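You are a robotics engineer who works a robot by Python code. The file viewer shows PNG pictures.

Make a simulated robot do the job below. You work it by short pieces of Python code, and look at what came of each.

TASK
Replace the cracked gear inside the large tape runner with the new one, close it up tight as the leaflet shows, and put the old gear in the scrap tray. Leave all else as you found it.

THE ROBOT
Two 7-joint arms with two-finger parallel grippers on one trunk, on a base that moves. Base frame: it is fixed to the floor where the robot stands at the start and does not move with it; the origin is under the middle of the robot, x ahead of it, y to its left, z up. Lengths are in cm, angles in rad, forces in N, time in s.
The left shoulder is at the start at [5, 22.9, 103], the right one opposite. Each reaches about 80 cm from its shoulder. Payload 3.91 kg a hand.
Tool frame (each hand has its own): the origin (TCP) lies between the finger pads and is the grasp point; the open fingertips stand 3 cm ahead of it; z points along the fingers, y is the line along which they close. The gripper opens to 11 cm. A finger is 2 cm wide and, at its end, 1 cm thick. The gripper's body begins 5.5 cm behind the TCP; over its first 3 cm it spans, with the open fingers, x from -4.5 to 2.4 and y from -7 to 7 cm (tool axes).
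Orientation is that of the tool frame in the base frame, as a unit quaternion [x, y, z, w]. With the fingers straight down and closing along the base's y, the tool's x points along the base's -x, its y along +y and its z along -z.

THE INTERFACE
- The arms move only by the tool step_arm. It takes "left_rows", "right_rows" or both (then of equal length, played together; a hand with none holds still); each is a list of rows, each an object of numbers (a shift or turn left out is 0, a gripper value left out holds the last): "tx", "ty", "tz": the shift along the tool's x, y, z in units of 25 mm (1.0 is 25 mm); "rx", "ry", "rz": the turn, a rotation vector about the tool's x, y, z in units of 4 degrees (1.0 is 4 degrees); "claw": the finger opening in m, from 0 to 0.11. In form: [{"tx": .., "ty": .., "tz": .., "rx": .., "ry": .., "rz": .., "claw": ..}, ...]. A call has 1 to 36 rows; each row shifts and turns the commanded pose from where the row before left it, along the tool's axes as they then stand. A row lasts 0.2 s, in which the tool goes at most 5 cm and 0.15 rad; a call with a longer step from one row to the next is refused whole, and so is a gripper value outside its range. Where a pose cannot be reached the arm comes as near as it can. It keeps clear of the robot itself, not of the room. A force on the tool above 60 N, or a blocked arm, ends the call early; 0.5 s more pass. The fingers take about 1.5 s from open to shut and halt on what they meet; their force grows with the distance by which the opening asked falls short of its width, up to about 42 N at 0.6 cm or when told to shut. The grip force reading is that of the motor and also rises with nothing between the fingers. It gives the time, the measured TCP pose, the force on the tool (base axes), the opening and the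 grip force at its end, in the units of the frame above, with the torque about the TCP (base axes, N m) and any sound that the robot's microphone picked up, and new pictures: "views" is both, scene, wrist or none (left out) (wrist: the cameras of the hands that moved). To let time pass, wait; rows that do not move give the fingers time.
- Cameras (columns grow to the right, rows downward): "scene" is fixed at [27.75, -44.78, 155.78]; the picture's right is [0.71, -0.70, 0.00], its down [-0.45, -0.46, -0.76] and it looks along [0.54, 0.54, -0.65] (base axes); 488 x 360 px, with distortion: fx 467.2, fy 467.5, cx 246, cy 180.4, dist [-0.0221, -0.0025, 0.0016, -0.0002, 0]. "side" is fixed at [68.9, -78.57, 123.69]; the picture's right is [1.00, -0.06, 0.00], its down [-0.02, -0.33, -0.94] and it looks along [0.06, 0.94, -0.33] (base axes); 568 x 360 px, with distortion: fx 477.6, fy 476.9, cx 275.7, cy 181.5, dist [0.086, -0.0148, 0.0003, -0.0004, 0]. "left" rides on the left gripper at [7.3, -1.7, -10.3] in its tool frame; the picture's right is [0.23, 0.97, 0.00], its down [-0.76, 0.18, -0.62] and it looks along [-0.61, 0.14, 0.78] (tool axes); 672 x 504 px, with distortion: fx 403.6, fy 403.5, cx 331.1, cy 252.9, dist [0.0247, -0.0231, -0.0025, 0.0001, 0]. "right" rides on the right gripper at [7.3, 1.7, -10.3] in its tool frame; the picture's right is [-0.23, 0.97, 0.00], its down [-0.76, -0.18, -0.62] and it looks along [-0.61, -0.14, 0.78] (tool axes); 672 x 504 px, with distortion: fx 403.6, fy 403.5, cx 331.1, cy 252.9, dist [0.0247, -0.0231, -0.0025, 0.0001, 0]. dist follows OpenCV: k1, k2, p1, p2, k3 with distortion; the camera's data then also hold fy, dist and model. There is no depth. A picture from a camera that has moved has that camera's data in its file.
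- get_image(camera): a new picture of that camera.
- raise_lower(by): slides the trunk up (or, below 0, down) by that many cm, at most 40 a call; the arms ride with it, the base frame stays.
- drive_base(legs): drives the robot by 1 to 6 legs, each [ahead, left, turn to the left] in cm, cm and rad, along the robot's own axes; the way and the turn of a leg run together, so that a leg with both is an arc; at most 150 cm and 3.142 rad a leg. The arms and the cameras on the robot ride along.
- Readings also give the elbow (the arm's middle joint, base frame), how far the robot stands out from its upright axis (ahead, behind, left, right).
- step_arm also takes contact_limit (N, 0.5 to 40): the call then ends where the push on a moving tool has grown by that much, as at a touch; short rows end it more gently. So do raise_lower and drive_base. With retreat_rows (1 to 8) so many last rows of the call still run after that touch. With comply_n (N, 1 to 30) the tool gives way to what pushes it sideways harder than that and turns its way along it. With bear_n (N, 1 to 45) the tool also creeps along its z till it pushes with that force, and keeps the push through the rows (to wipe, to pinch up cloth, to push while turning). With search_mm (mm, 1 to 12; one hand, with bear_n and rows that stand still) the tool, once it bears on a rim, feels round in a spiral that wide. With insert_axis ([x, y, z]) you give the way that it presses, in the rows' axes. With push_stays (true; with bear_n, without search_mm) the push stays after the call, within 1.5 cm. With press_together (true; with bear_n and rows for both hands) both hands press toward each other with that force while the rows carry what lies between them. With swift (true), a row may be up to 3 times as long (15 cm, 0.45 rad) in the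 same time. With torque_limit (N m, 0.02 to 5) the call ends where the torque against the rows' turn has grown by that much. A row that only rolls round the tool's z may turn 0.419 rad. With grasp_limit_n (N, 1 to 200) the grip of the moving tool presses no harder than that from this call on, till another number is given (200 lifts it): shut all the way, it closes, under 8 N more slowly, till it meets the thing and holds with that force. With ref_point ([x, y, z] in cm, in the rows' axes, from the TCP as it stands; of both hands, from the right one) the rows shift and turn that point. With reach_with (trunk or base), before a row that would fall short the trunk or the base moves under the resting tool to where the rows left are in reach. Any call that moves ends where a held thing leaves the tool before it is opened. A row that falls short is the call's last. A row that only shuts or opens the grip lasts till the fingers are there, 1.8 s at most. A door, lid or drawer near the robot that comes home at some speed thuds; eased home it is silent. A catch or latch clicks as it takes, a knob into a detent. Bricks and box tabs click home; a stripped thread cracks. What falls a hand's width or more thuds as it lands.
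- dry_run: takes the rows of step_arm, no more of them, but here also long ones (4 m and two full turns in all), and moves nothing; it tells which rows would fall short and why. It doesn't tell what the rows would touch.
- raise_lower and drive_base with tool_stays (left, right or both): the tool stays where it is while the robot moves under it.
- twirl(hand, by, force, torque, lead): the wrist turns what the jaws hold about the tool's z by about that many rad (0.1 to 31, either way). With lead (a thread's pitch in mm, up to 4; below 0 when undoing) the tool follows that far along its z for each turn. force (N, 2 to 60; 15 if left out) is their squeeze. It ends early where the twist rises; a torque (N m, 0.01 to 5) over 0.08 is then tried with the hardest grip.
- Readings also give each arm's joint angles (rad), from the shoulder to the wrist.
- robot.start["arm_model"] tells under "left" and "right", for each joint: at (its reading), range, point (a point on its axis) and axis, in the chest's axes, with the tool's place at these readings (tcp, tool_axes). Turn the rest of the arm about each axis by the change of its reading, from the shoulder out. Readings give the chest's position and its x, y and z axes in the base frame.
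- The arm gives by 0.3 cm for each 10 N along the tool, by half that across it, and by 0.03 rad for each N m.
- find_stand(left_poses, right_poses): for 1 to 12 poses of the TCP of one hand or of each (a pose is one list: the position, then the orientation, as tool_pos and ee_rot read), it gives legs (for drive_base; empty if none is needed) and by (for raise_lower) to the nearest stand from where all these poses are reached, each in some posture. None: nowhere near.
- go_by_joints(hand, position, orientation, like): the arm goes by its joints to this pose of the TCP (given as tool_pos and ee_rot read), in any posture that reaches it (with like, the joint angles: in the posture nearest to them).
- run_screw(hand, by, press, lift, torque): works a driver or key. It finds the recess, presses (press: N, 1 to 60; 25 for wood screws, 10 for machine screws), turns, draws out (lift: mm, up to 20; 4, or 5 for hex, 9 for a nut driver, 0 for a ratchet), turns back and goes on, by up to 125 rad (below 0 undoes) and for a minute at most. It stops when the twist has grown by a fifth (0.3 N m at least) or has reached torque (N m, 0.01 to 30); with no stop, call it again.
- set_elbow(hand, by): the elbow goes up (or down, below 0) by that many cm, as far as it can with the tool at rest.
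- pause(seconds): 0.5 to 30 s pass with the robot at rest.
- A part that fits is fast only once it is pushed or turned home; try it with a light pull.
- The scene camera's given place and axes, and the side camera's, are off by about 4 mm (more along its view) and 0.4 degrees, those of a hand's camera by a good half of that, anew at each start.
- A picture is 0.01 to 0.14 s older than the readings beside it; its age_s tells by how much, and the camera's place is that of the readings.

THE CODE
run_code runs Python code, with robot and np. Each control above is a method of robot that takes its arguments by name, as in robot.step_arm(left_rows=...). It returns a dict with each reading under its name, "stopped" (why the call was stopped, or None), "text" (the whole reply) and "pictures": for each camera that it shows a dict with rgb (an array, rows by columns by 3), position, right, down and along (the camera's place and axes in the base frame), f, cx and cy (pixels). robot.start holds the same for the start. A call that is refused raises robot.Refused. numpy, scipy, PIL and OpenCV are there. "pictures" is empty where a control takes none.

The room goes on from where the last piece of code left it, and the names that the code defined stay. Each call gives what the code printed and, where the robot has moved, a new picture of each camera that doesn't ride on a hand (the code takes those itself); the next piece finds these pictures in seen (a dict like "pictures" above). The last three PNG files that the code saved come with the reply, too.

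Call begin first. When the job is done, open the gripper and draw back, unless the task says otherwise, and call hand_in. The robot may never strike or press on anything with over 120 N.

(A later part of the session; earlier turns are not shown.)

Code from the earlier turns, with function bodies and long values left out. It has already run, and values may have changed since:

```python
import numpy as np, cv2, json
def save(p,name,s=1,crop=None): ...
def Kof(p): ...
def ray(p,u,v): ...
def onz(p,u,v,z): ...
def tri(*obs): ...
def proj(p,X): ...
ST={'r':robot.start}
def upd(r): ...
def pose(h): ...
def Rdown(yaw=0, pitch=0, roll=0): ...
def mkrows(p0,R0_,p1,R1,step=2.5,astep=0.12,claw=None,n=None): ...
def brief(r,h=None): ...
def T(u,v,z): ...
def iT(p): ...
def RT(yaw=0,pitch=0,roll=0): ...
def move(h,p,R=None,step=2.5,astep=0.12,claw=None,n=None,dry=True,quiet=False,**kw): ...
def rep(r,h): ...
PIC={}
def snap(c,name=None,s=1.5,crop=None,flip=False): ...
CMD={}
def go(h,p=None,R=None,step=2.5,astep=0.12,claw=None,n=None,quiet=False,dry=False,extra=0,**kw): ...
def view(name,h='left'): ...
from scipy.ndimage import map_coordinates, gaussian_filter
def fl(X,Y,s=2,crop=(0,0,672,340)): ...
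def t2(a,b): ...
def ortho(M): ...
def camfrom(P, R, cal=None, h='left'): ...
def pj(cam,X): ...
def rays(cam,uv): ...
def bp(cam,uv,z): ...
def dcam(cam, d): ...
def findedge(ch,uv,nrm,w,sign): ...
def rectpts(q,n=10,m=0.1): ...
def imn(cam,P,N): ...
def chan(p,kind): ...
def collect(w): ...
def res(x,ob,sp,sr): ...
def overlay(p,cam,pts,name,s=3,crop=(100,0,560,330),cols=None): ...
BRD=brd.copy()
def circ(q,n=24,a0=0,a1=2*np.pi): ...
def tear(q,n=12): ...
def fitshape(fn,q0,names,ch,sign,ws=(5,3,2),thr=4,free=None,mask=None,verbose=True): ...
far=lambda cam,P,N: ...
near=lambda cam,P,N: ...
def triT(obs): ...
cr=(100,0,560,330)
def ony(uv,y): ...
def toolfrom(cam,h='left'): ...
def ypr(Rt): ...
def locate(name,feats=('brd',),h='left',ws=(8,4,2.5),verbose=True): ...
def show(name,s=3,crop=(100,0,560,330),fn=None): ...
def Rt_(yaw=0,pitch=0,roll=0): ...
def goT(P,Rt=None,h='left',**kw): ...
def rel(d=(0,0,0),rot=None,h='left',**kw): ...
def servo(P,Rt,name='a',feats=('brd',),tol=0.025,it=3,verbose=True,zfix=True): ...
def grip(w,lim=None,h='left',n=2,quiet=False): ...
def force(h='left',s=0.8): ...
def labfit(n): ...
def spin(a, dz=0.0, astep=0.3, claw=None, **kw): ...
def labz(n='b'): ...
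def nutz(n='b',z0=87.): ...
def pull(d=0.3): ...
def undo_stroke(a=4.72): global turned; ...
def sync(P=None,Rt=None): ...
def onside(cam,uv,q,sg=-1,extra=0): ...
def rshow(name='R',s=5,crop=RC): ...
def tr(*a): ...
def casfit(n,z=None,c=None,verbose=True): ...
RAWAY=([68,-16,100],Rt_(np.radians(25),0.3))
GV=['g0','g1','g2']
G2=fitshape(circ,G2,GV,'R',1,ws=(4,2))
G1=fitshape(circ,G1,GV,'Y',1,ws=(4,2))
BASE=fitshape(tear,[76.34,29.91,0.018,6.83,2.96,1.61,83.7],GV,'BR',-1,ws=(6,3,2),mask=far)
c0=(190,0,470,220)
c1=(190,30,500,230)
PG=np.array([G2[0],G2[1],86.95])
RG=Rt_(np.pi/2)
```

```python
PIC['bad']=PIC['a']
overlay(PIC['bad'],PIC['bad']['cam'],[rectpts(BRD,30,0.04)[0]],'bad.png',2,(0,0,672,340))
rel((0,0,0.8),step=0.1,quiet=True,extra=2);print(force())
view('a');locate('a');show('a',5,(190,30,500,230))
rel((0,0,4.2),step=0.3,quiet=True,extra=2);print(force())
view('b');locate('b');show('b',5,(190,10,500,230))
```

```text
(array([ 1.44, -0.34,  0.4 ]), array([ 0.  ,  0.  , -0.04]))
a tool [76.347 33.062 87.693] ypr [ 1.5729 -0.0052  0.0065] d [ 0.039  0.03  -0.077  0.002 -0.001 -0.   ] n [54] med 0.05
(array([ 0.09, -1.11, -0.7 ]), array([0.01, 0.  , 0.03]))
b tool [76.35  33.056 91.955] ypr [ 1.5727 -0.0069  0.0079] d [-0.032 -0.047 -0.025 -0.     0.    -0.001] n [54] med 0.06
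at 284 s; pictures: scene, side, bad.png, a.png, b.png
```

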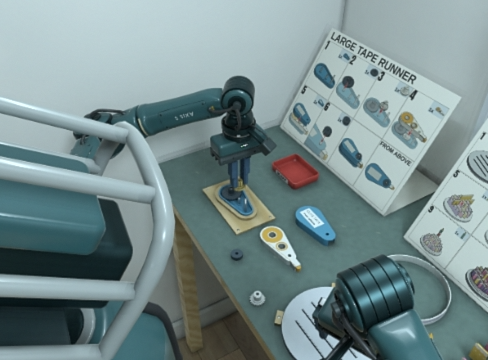

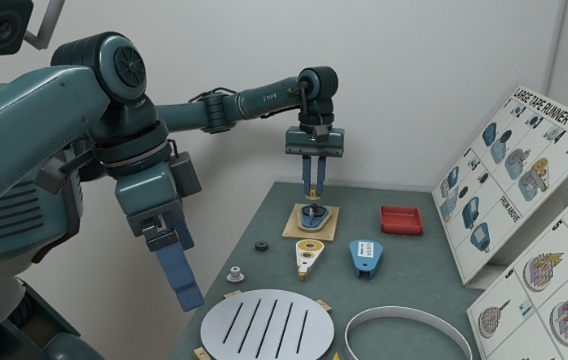

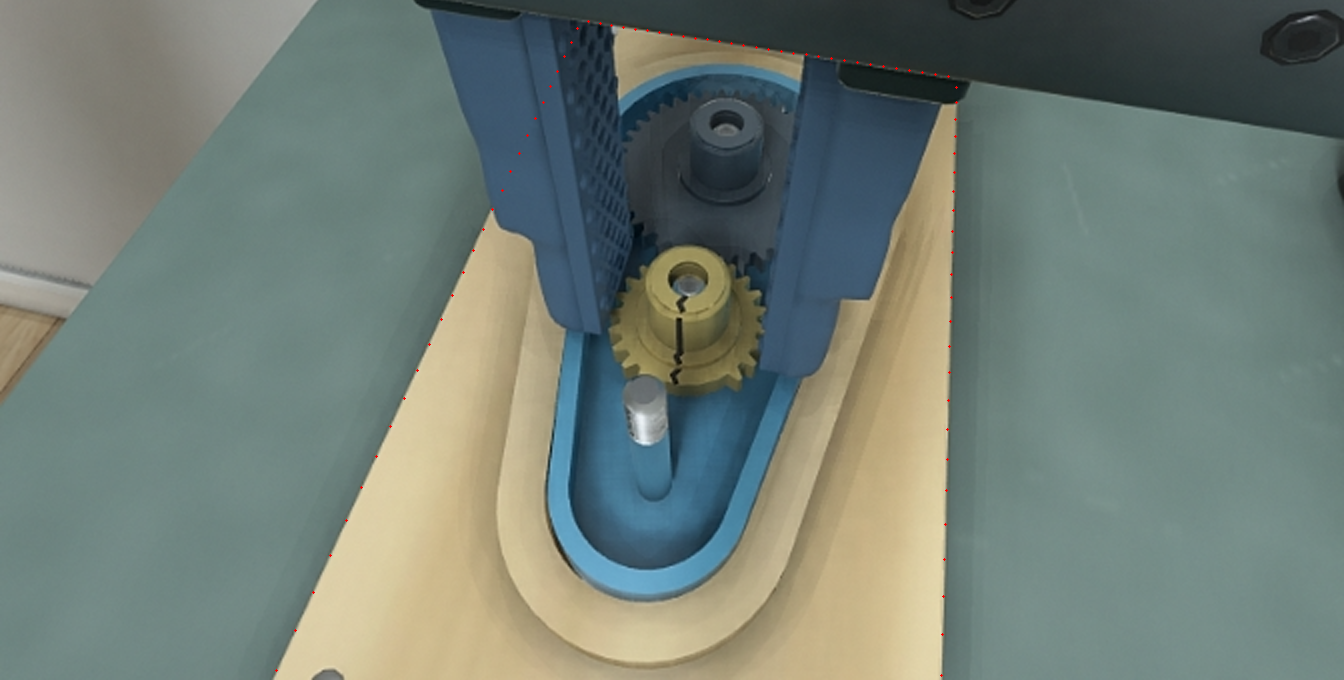

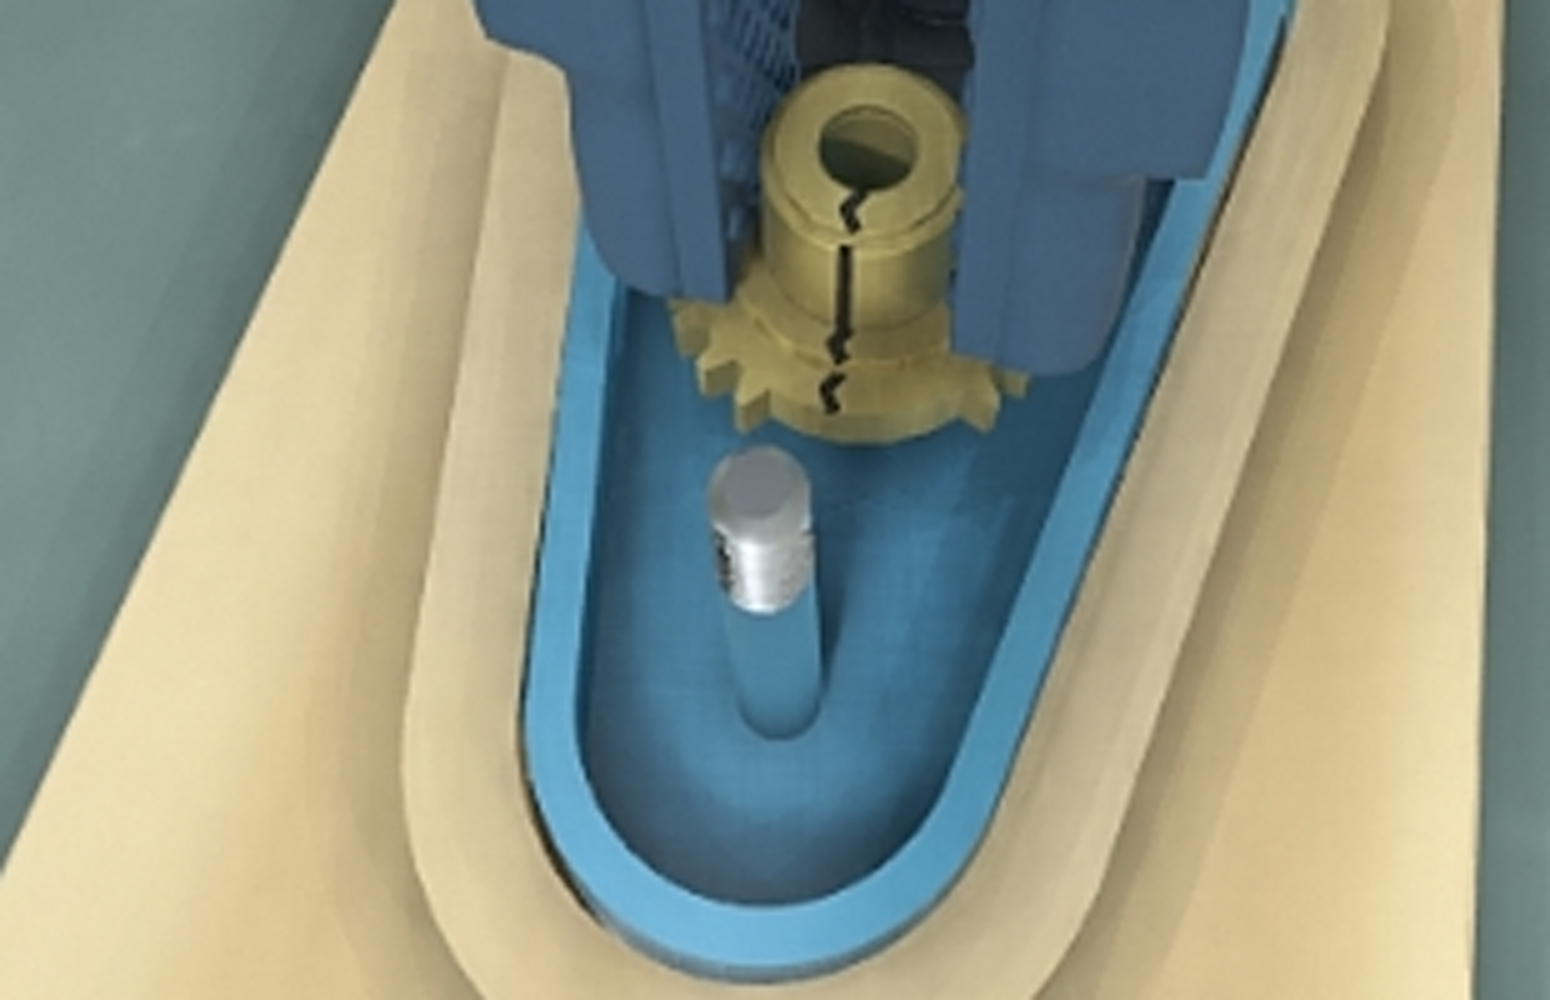

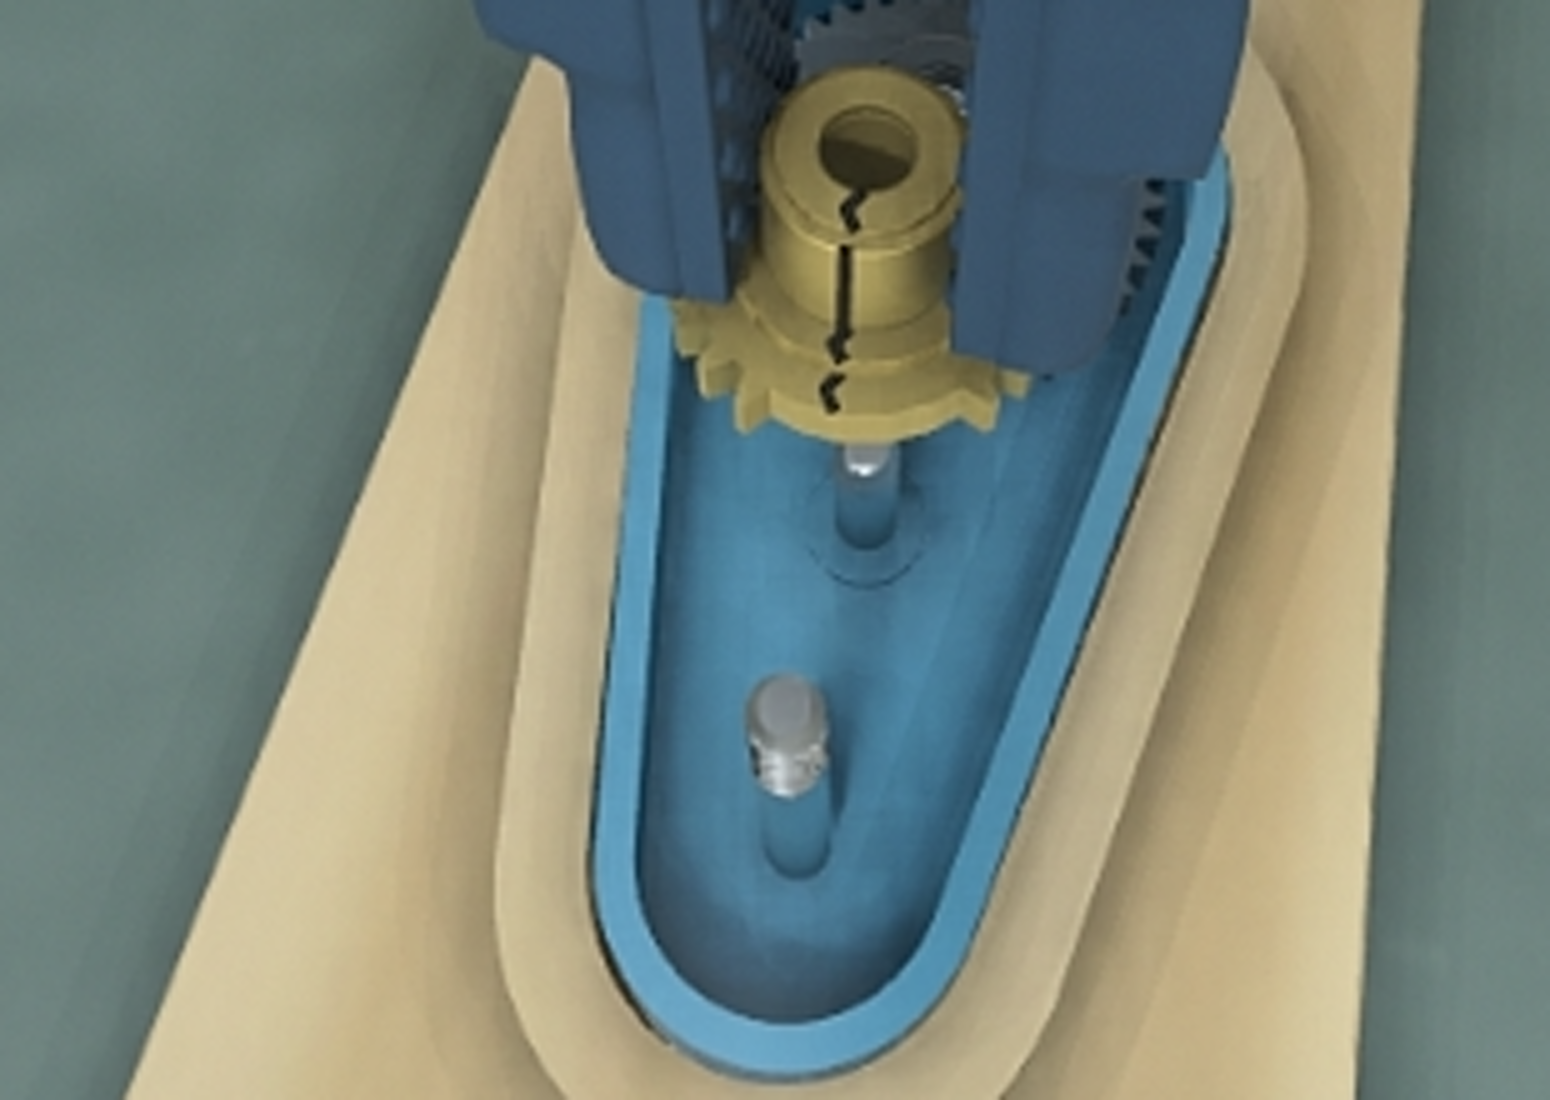

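```python
_fe=findedge
def findedge(ch,uv,nrm,w,sign):
    e,g,ok=_fe(ch,uv,nrm,w,sign)
    if CAMSIDE[0]=='left':
        lim=lambda q: q[:,1]<271+q[:,0]*0.139-6
        ok=ok&lim(uv)&lim(e)
    return e,g,ok
CAMSIDE=['left']
print(fl(470,2),fl(1343,135))
locate('bad')
sync(*PIC['b']['tool'])
goT([84,35,94],Rt_(np.pi/4),dry=True,quiet=True)
goT([88,36,94],Rt_(0),dry=True)
view('t');PIC['t']['cam']=camfrom(*PIC['t']['read']);show('t',2,(0,0,672,340))
p0,R0_=CMD['left']
for pp,pi in (([93.5,36.3,86.1],0),([92.7,36,86.1],0),([93.5,36.3,86.1],0.1)):
    print(robot.dry_run(left_rows=mkrows(p0,R0_,T(*pp),RT(0,pi)))['text'])
```

```text
(436.25, 338.25) (-0.25, 271.75)
bad tool [76.355 33.064 86.917] ypr [ 1.573  -0.0068  0.0073] d [ 0.045  0.     0.027 -0.    -0.    -0.   ] n [36] med 0.04
left uvz [88.05 36.08 94.15] ypr [-0.001  0.004 -0.001] F [ 0.06 -0.61  0.4 ] T [0.02, -0.02, -0.01] w 1.43 g 10.7 elb [ 59.61  40.38 104.59] {'t': 287.5, "left joints allow a turn about the tool's z of": [0.0, -5.934]}
left hand would fall short: row 3, 4 (row 3: joint 7 at its end (1 is at the shoulder); short by 1.5 cm and 0.0 rad; another posture of the arm reaches the last pose; with reach_with the robot looks for a place from which the rows are in reach)
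left hand would fall short: row 4 (row 4: joint 7 at its end (1 is at the shoulder); short by 2.4 cm and 0.0 rad; another posture of the arm reaches the last pose; with reach_with the robot looks for a place from which the rows are in reach)
left hand would fall short: row 4 (row 4: joint 7 at its end (1 is at the shoulder); short by 0.4 cm and 0.0 rad; another posture of the arm reaches the last pose; with reach_with the robot looks for a place from which the rows are in reach)
at 287 s; pictures: scene, side, t.png
```

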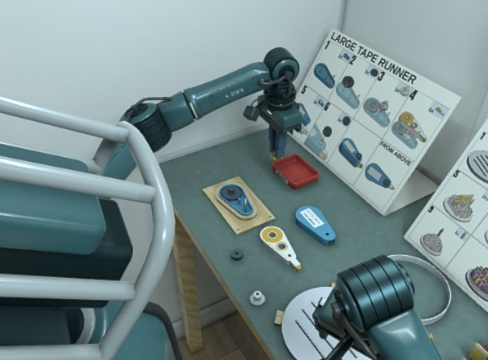

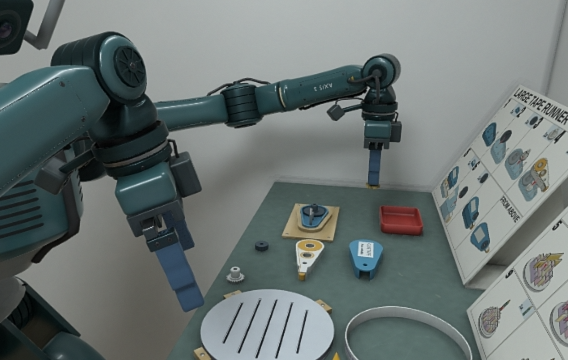

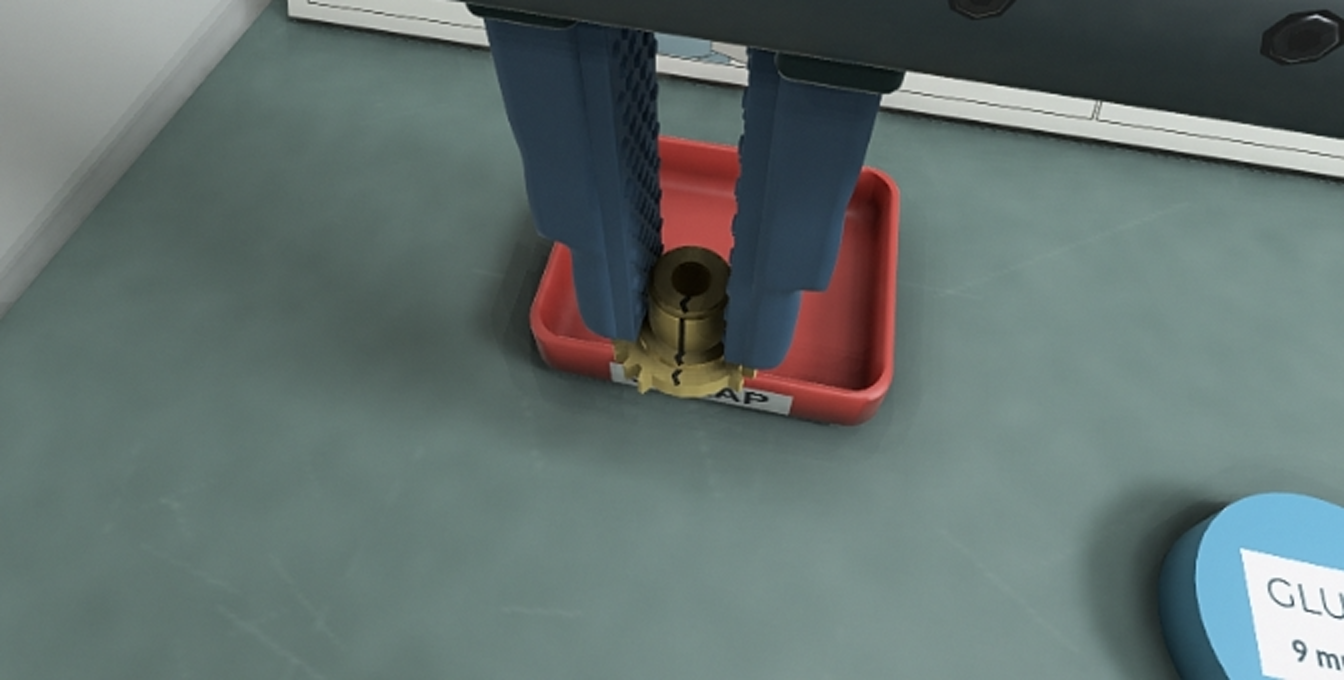

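```python
c=PIC['t']['cam']
print(bp(c,[fl(532,320),fl(893,390),fl(900,190),fl(665,138),fl(700,358),fl(855,396)],84.0).round(1))
p0,R0_=CMD['left']
print(robot.dry_run(left_rows=mkrows(p0,R0_,T(93.0,36.2,91),RT(0.6,0.06))+mkrows(T(93.0,36.2,91),RT(0.6,0.06),T(93.0,36.2,85.8),RT(0.6,0.06)))['text'])
```

```text
[[90.6 41.2 84. ]
 [90.8 31.1 84. ]
 [97.6 31.3 84. ]
 [98.1 39.1 84. ]
 [90.5 36.3 84. ]
 [90.4 32.1 84. ]]
every row is in reach
at 287 s; pictures: scene, side
```

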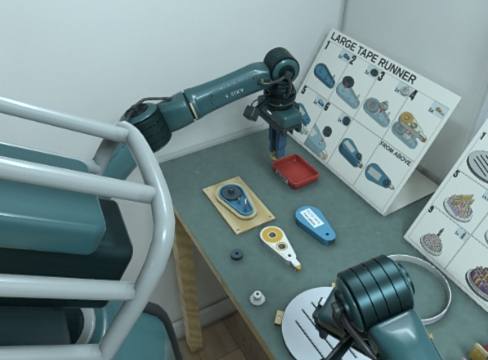

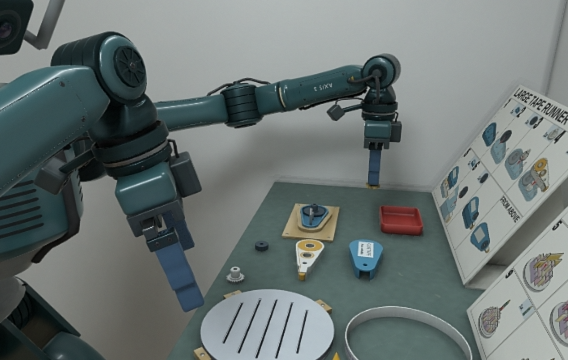

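```python
goT([93.7,36.1,91],Rt_(0.6,0.04),dry=True,step=1.5)
goT([93.7,36.1,86.9],dry=True,step=1,contact_limit=4)
r=goT([93.7,36.1,85.7],step=0.1,contact_limit=2.5,dry=True)
view('a');show('a')
```

```text
left uvz [93.68 36.05 91.14] ypr [ 0.6    0.044 -0.001] F [-0.29 -0.08  0.5 ] T [-0.05, -0.02, 0.03] w 1.43 g 10.2 elb [ 63.52  34.5  105.27] {'t': 289.1, "left joints allow a turn about the tool's z of": [0.349, -5.585]}
left uvz [93.91 36.19 86.96] ypr [0.596 0.045 0.001] F [-0.17 -0.15 -0.7 ] T [0.0, 0.01, 0.04] w 1.43 g 11.4 elb [ 63.22  35.29 102.62] {'t': 291.2, "left joints allow a turn about the tool's z of": [0.524, -5.585]}
left uvz [93.79 36.14 86.32] ypr [0.6   0.043 0.001] F [0.36 0.2  0.5 ] T [-0.01, -0.02, -0.01] w 1.43 g 10.8 elb [ 63.03  35.39 102.25] {'stopped': "stopped in row 10 (left hand): the force on the tool changed by as much as was asked; the commanded pose now lies on the row's line, as far along as the tool got", 't': 293.7, "left joints allow a turn about the tool's z of": [0.524, -5.585], 'stopped in row 10 (left hand)': "the force on the tool changed by as much as was asked; the commanded pose now lies on the row's line, as far along as the tool got"}
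at 294 s; pictures: scene, side, a.png
```

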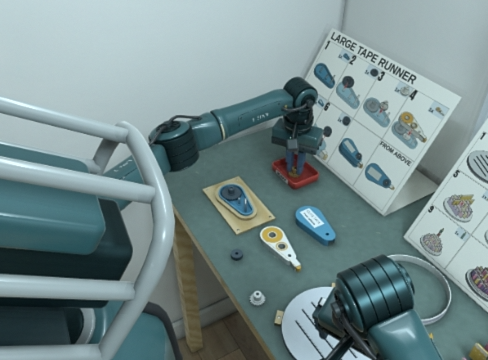

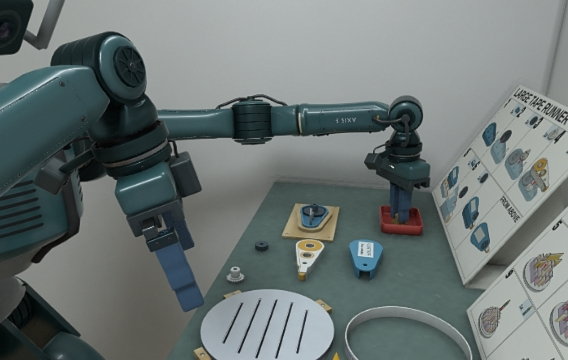

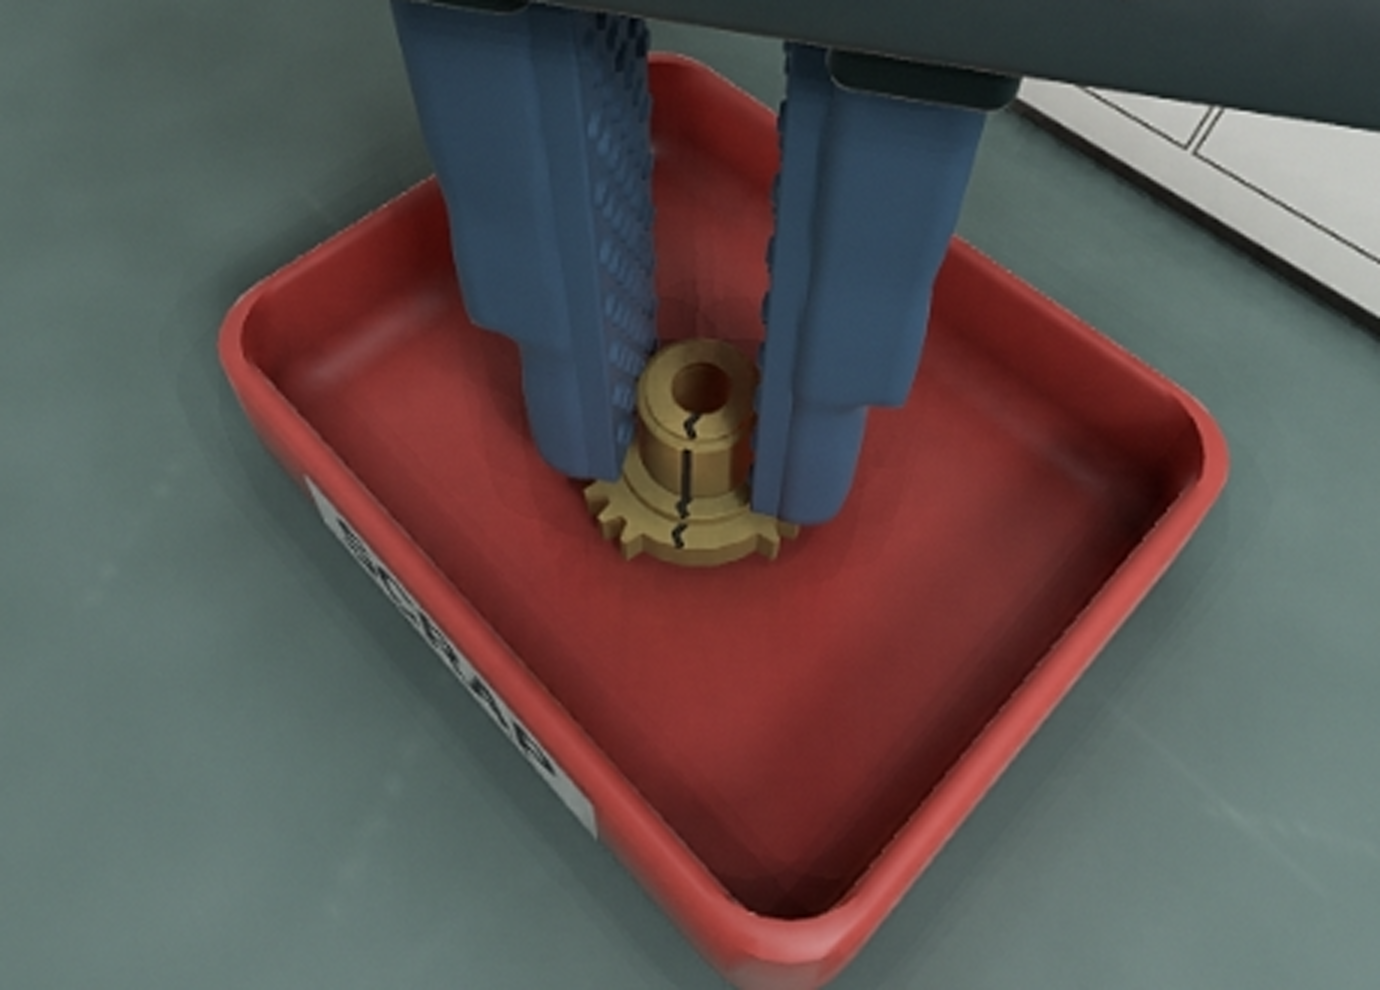

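```python
grip(0.026)
rel((-0.2,0,5.5),step=1,quiet=True,dry=True)
view('t');show('t',2,(0,0,672,340))
goT([84,35,94],Rt_(np.pi/4),dry=True,quiet=True,claw=0.09)
goT([76.25,35.5,91],Rt_(np.pi/2),quiet=True,dry=True);view('h0');locate('h0')
goT([76.25,34.0,91],Rt_(np.pi),quiet=True,dry=True);view('h1');locate('h1');show('h1',5,(190,30,500,230))
goT([76.25,34,91],Rt_(np.pi/4),quiet=True,dry=True)
goT([78.25,34,90.5],Rt_(0),quiet=True,dry=True);view('h2');locate('h2');show('h2',5,(190,0,500,200))
print(ST['r']['chest position'],iT(ST['r']['left_elbow']))
```

```text
left uvz [93.79 36.14 86.32] ypr [0.598 0.043 0.001] F [ 0.71 -0.33 -0.4 ] T [0.0, 0.01, 0.0] w 2.62 g 0.1 elb [ 63.03  35.39 102.25] {'t': 294.6, "left joints allow a turn about the tool's z of": [0.524, -5.585]}
h0 tool [76.159 35.473 90.848] ypr [ 1.5746 -0.0017 -0.0052] d [-0.01  -0.048 -0.022 -0.001 -0.001 -0.   ] n [72] med 0.05
h1 tool [76.24  34.099 91.023] ypr [ 3.1415 -0.0006 -0.0032] d [-0.065  0.053  0.003  0.001  0.001  0.001] n [80] med 0.03
h2 tool [78.23  33.983 90.514] ypr [-0.0019  0.0035  0.0033] d [ 0.012 -0.038  0.014 -0.001 -0.     0.001] n [69] med 0.03
[29.12, -10.32, 103.73] [ 52.07  47.03 102.4 ]
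at 309 s; pictures: scene, side, t.png, h1.png, h2.png
```

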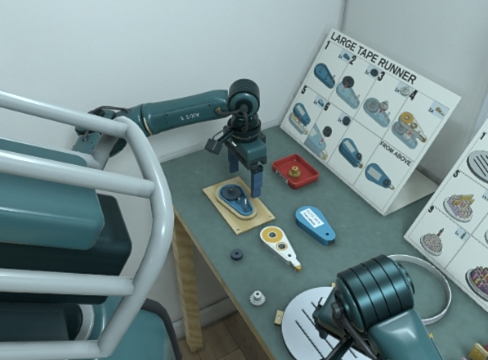

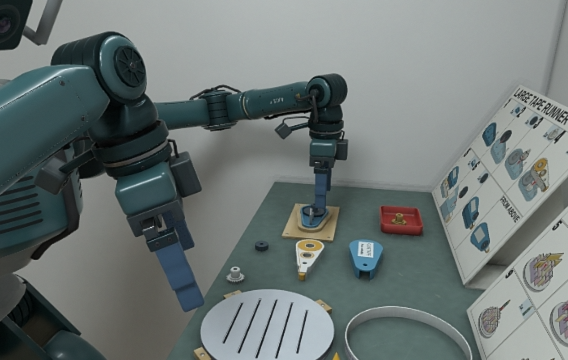

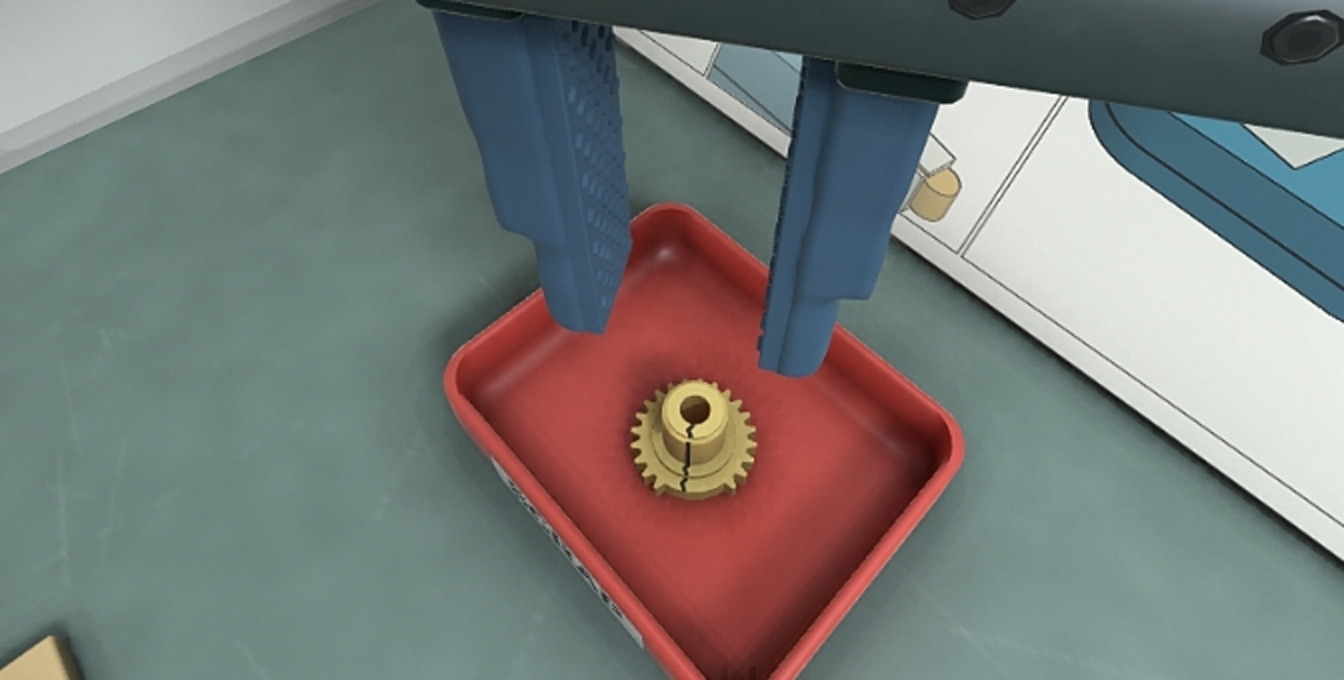

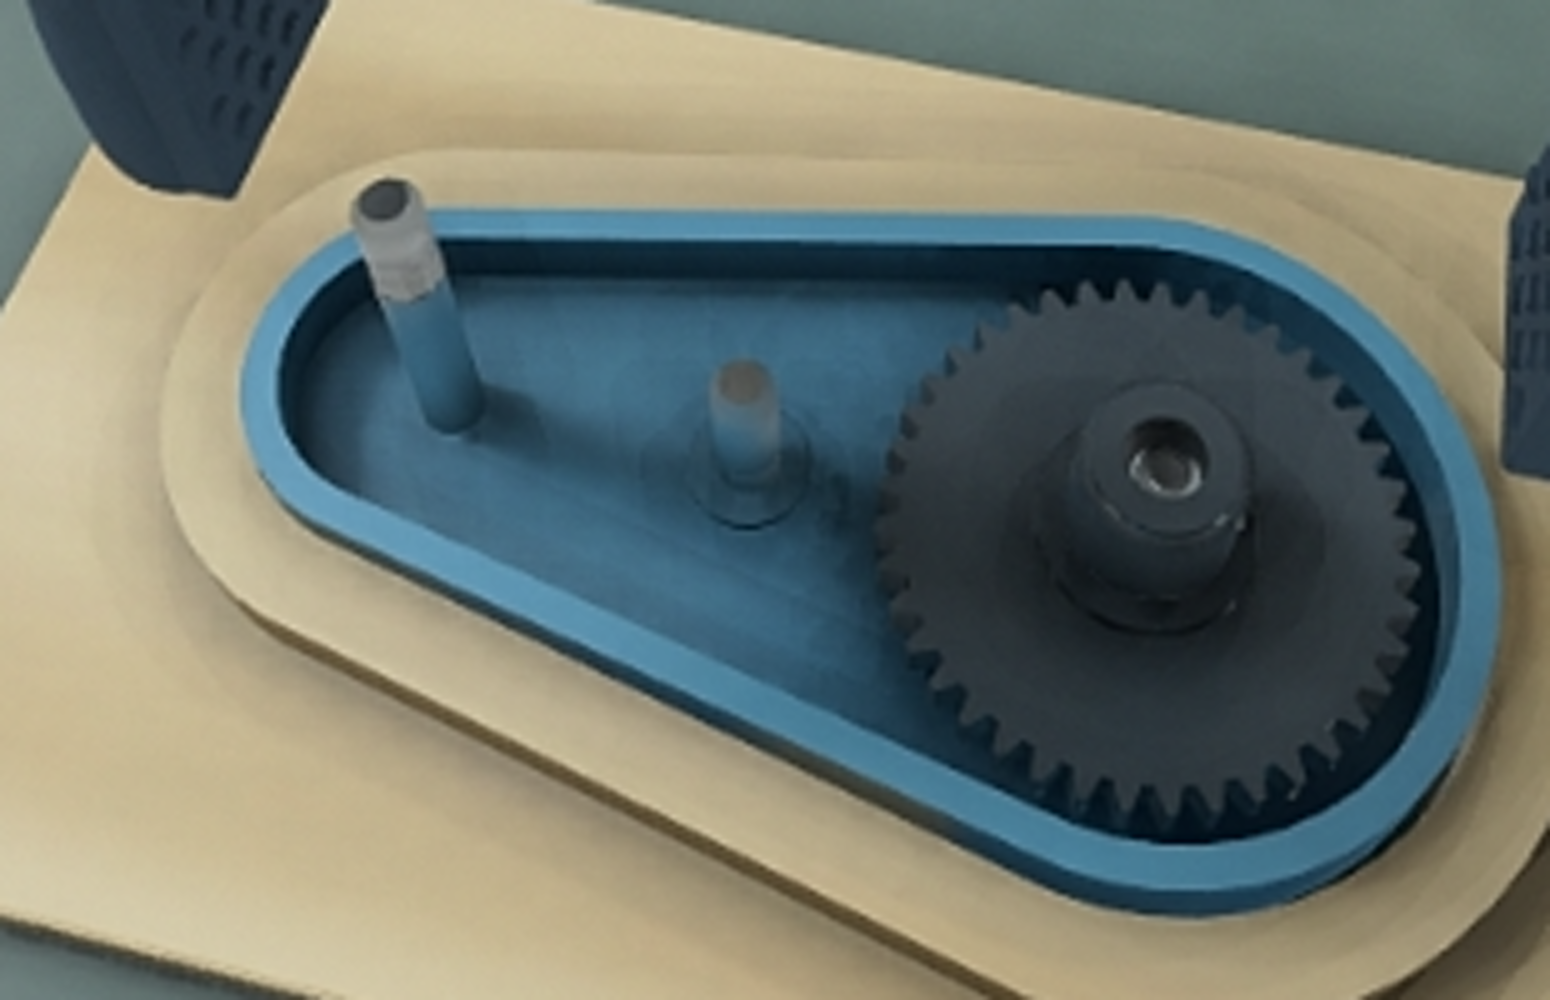

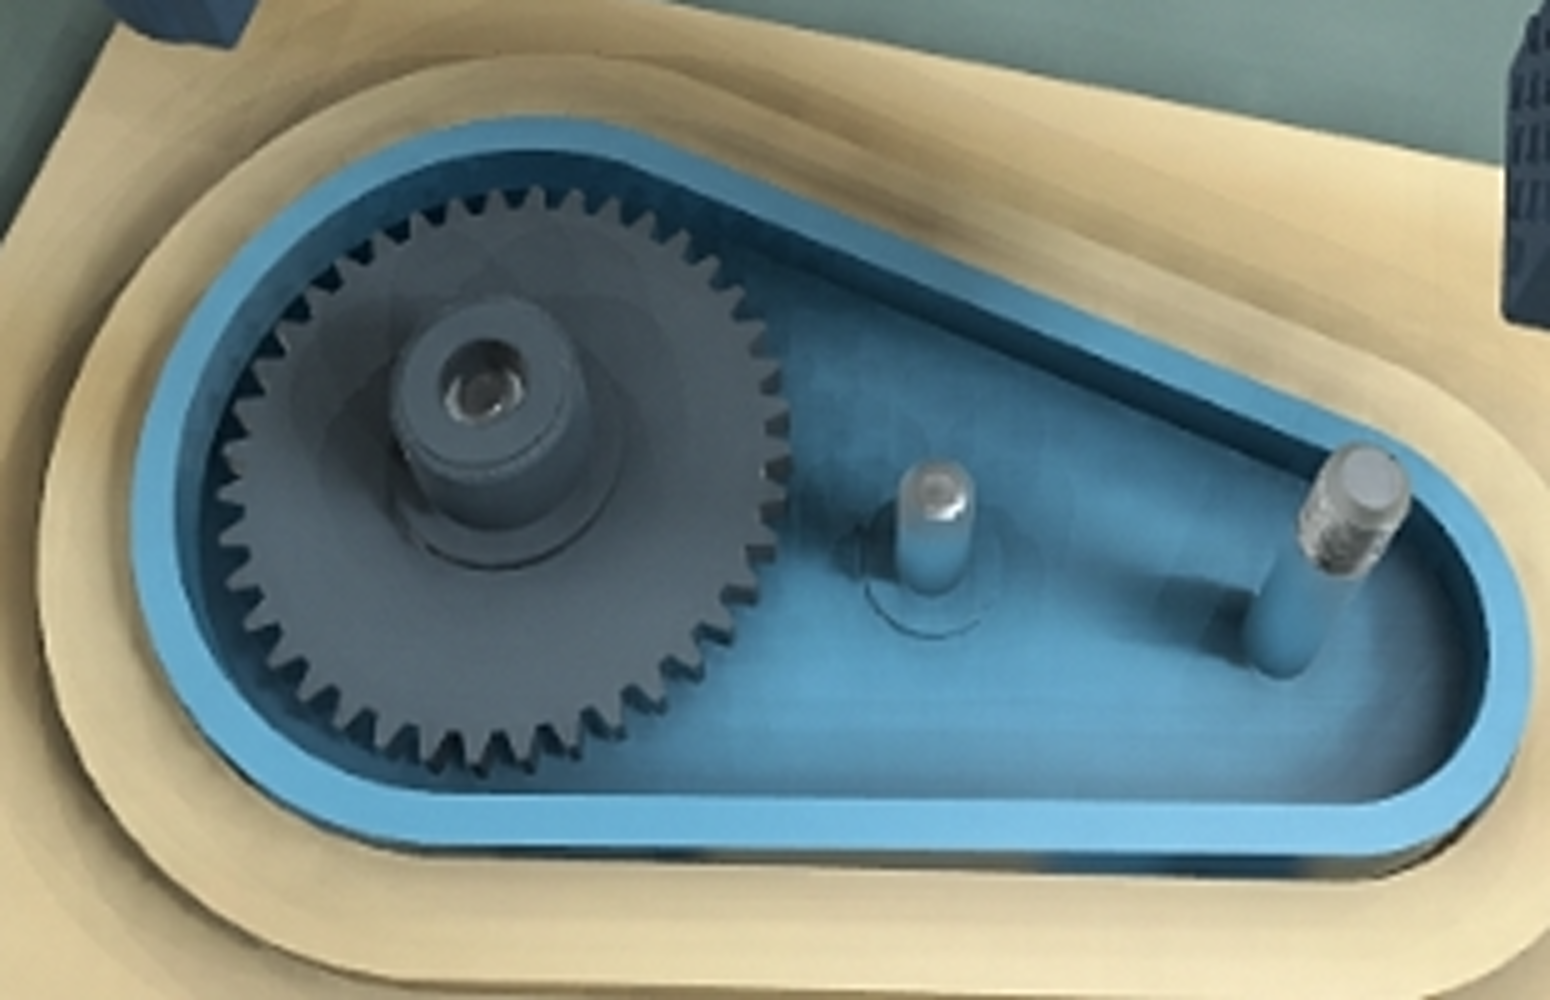

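```python
HV=['h0','h1','h2']
BASE=fitshape(tear,BASE,HV,'BR',-1,ws=(4,2),mask=far,free=[0,1,2])
x,e=triT([(PIC['h1']['cam'],fl(741,379,5,(190,30,500,230))),(PIC['h2']['cam'],fl(939,487,5,(190,0,500,200)))]);print('pin',x,e)
PIN=x
x,e=triT([(PIC['h1']['cam'],fl(1168,453,5,(190,30,500,230))),(PIC['h2']['cam'],fl(484,381,5,(190,0,500,200)))]);print('bighub',x,e)
BH=x
def topview(n,c,z,half=3,res=0.01):
    g=np.arange(-half,half,res);A,B=np.meshgrid(g,g)
    X=np.c_[c[0]-B.ravel(),c[1]-A.ravel(),np.full(A.size,z)]   # up=+u, left=+v
    uv=pj(PIC[n]['cam'],X).astype(np.float32).reshape(len(g),len(g),2)
    return cv2.remap(PIC[n]['rgb'],uv[...,0],uv[...,1],cv2.INTER_CUBIC)
def teeth(n,c,z,r,ch,Ns,sign=1,arc=None):
    a=np.linspace(0,2*np.pi,1440,endpoint=False) if arc is None else np.linspace(arc[0],arc[1],720)
    X=np.c_[c[0]+r*np.cos(a),c[1]+r*np.sin(a),np.full(len(a),z)];uv=pj(PIC[n]['cam'],X)
    s=sign*map_coordinates(chan(PIC[n],ch),[uv[:,1],uv[:,0]],order=1);s=s-gaussian_filter(s,40,mode='nearest')
    out=[(abs((s*np.exp(1j*N*a)).mean()),N,np.angle((s*np.exp(1j*N*a)).mean())/N) for N in Ns]
    return [(round(m,1),N,round(ph,4)) for m,N,ph in sorted(out)[::-1][:2]]
for n in HV: print(n,teeth(n,BH,83.54,2.33,'R',range(30,50)))
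for n in GV: print(n,teeth(n,G2,83.54,1.42,'R',range(18,32)), teeth(n,G1,83.54,2.33,'R',range(30,50)))
save(np.hstack([topview('h2',[76.3,35.5],83.54,3.8,0.012),topview('g0',[76.3,35.0],83.54,3.8,0.012)]),'tv.png')
goT([72,20,93],Rt_(0.3),quiet=True,dry=True,claw=0.06)
goT([66.5,9.5,90],Rt_(0),dry=True);view('n0');PIC['n0']['cam']=camfrom(*PIC['n0']['read']);show('n0')
```

```text
[76.33  29.905  0.016  6.82   3.019  1.672 83.711] n 122 med 0.08
pin [76.28  32.999 84.828] [0.005, 0.005]
bighub [76.203 36.669 85.059] [0.019, 0.019]
h0 [(np.float64(11.9), 40, np.float64(0.0653)), (np.float64(2.6), 41, np.float64(0.0712))]
h1 [(np.float64(7.8), 40, np.float64(0.0639)), (np.float64(2.3), 41, np.float64(-0.0638))]
h2 [(np.float64(14.4), 40, np.float64(0.0688)), (np.float64(2.7), 39, np.float64(0.0151))]
g0 [(np.float64(23.0), 24, np.float64(0.1052)), (np.float64(7.4), 22, np.float64(0.1055))] [(np.float64(10.9), 40, np.float64(0.0668)), (np.float64(3.5), 38, np.float64(0.0578))]
g1 [(np.float64(18.5), 24, np.float64(0.1066)), (np.float64(6.0), 22, np.float64(0.1333))] [(np.float64(8.6), 40, np.float64(0.0659)), (np.float64(3.0), 39, np.float64(-0.0023))]
g2 [(np.float64(16.6), 24, np.float64(0.1092)), (np.float64(5.2), 25, np.float64(-0.0275))] [(np.float64(8.9), 40, np.float64(0.0712)), (np.float64(2.6), 39, np.float64(0.0088))]
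left uvz [66.49  9.53 90.08] ypr [-0.001  0.002  0.002] F [-0.26 -0.17  0.  ] T [-0.03, -0.03, 0.02] w 5.98 g 0.1 elb [ 60.75  38.45 103.61] {'t': 312.1, "left joints allow a turn about the tool's z of": [1.222, -4.712]}
at 312 s; pictures: scene, side, tv.png, n0.png
```

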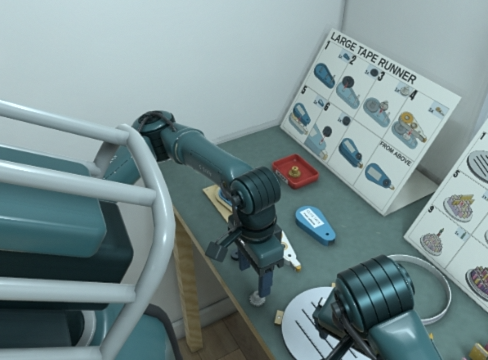

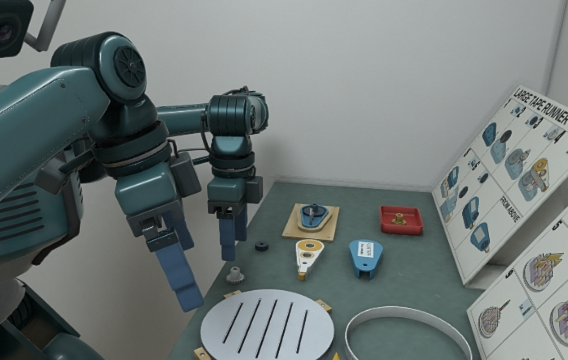

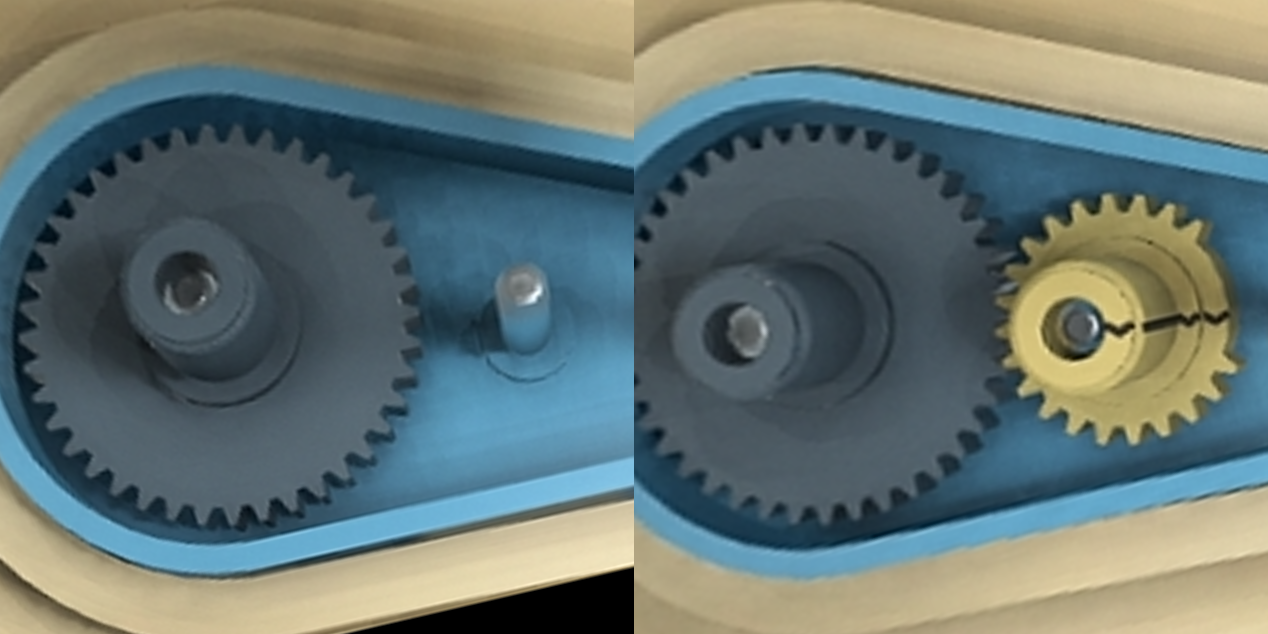

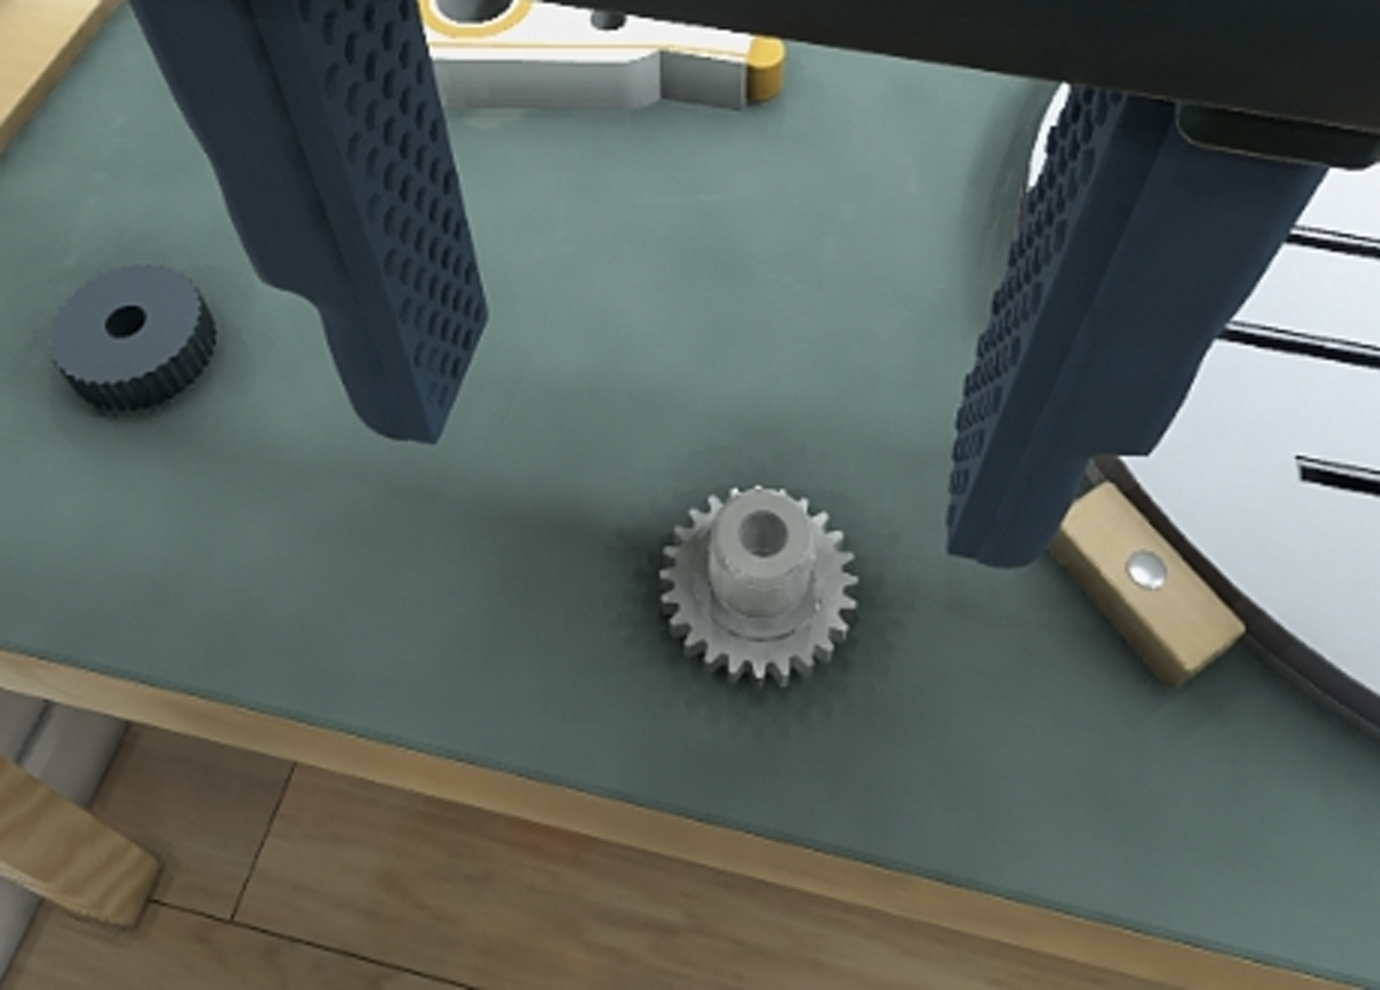

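```python
def rview(n):
    view(n);PIC[n]['cam']=camfrom(*PIC[n]['read']);return PIC[n]['cam']
c=PIC['n0']['cam'];x=bp(c,[fl(763,532,3,cr)],84.0)[0];print(x)
goT([x[0],x[1],89],Rt_(np.pi/2),dry=True,claw=0.04);rview('n1');show('n1',6,(230,50,430,200))
NG=fitshape(circ,[x[0],x[1],84.0,0.345],['n0','n1'],'Y',1,ws=(4,2))
for z in (82.4,82.5,82.6):
    print(z,[teeth(n,NG,z,1.42,'R',[24]) for n in ('n0','n1')])
overlay(PIC['n1'],PIC['n1']['cam'],[circ(NG)[0],circ([*NG[:2],82.5,1.5],48)[0]],'o.png',6,(230,50,430,200))
```

```text
[66.79788594  8.68170416 84.        ]
left uvz [66.79  8.72 89.  ] ypr [ 1.572  0.002 -0.004] F [ 1.35  0.77 -0.5 ] T [-0.02, -0.02, 0.01] w 4.09 g 0.2 elb [ 61.14  37.77 104.21] {'t': 315.4, "left joints allow a turn about the tool's z of": [2.793, -3.142]}
[83.969 10.168 46.696  1.132] n 24 med 0.03
82.4 [[(np.float64(0.1), 24, np.float64(0.0593))], [(np.float64(0.0), 24, np.float64(0.0))]]
82.5 [[(np.float64(0.0), 24, np.float64(-0.0122))], [(np.float64(0.0), 24, np.float64(0.0))]]
82.6 [[(np.float64(0.0), 24, np.float64(-0.0873))], [(np.float64(0.0), 24, np.float64(0.0))]]
at 315 s; pictures: scene, side, n1.png, o.png
```

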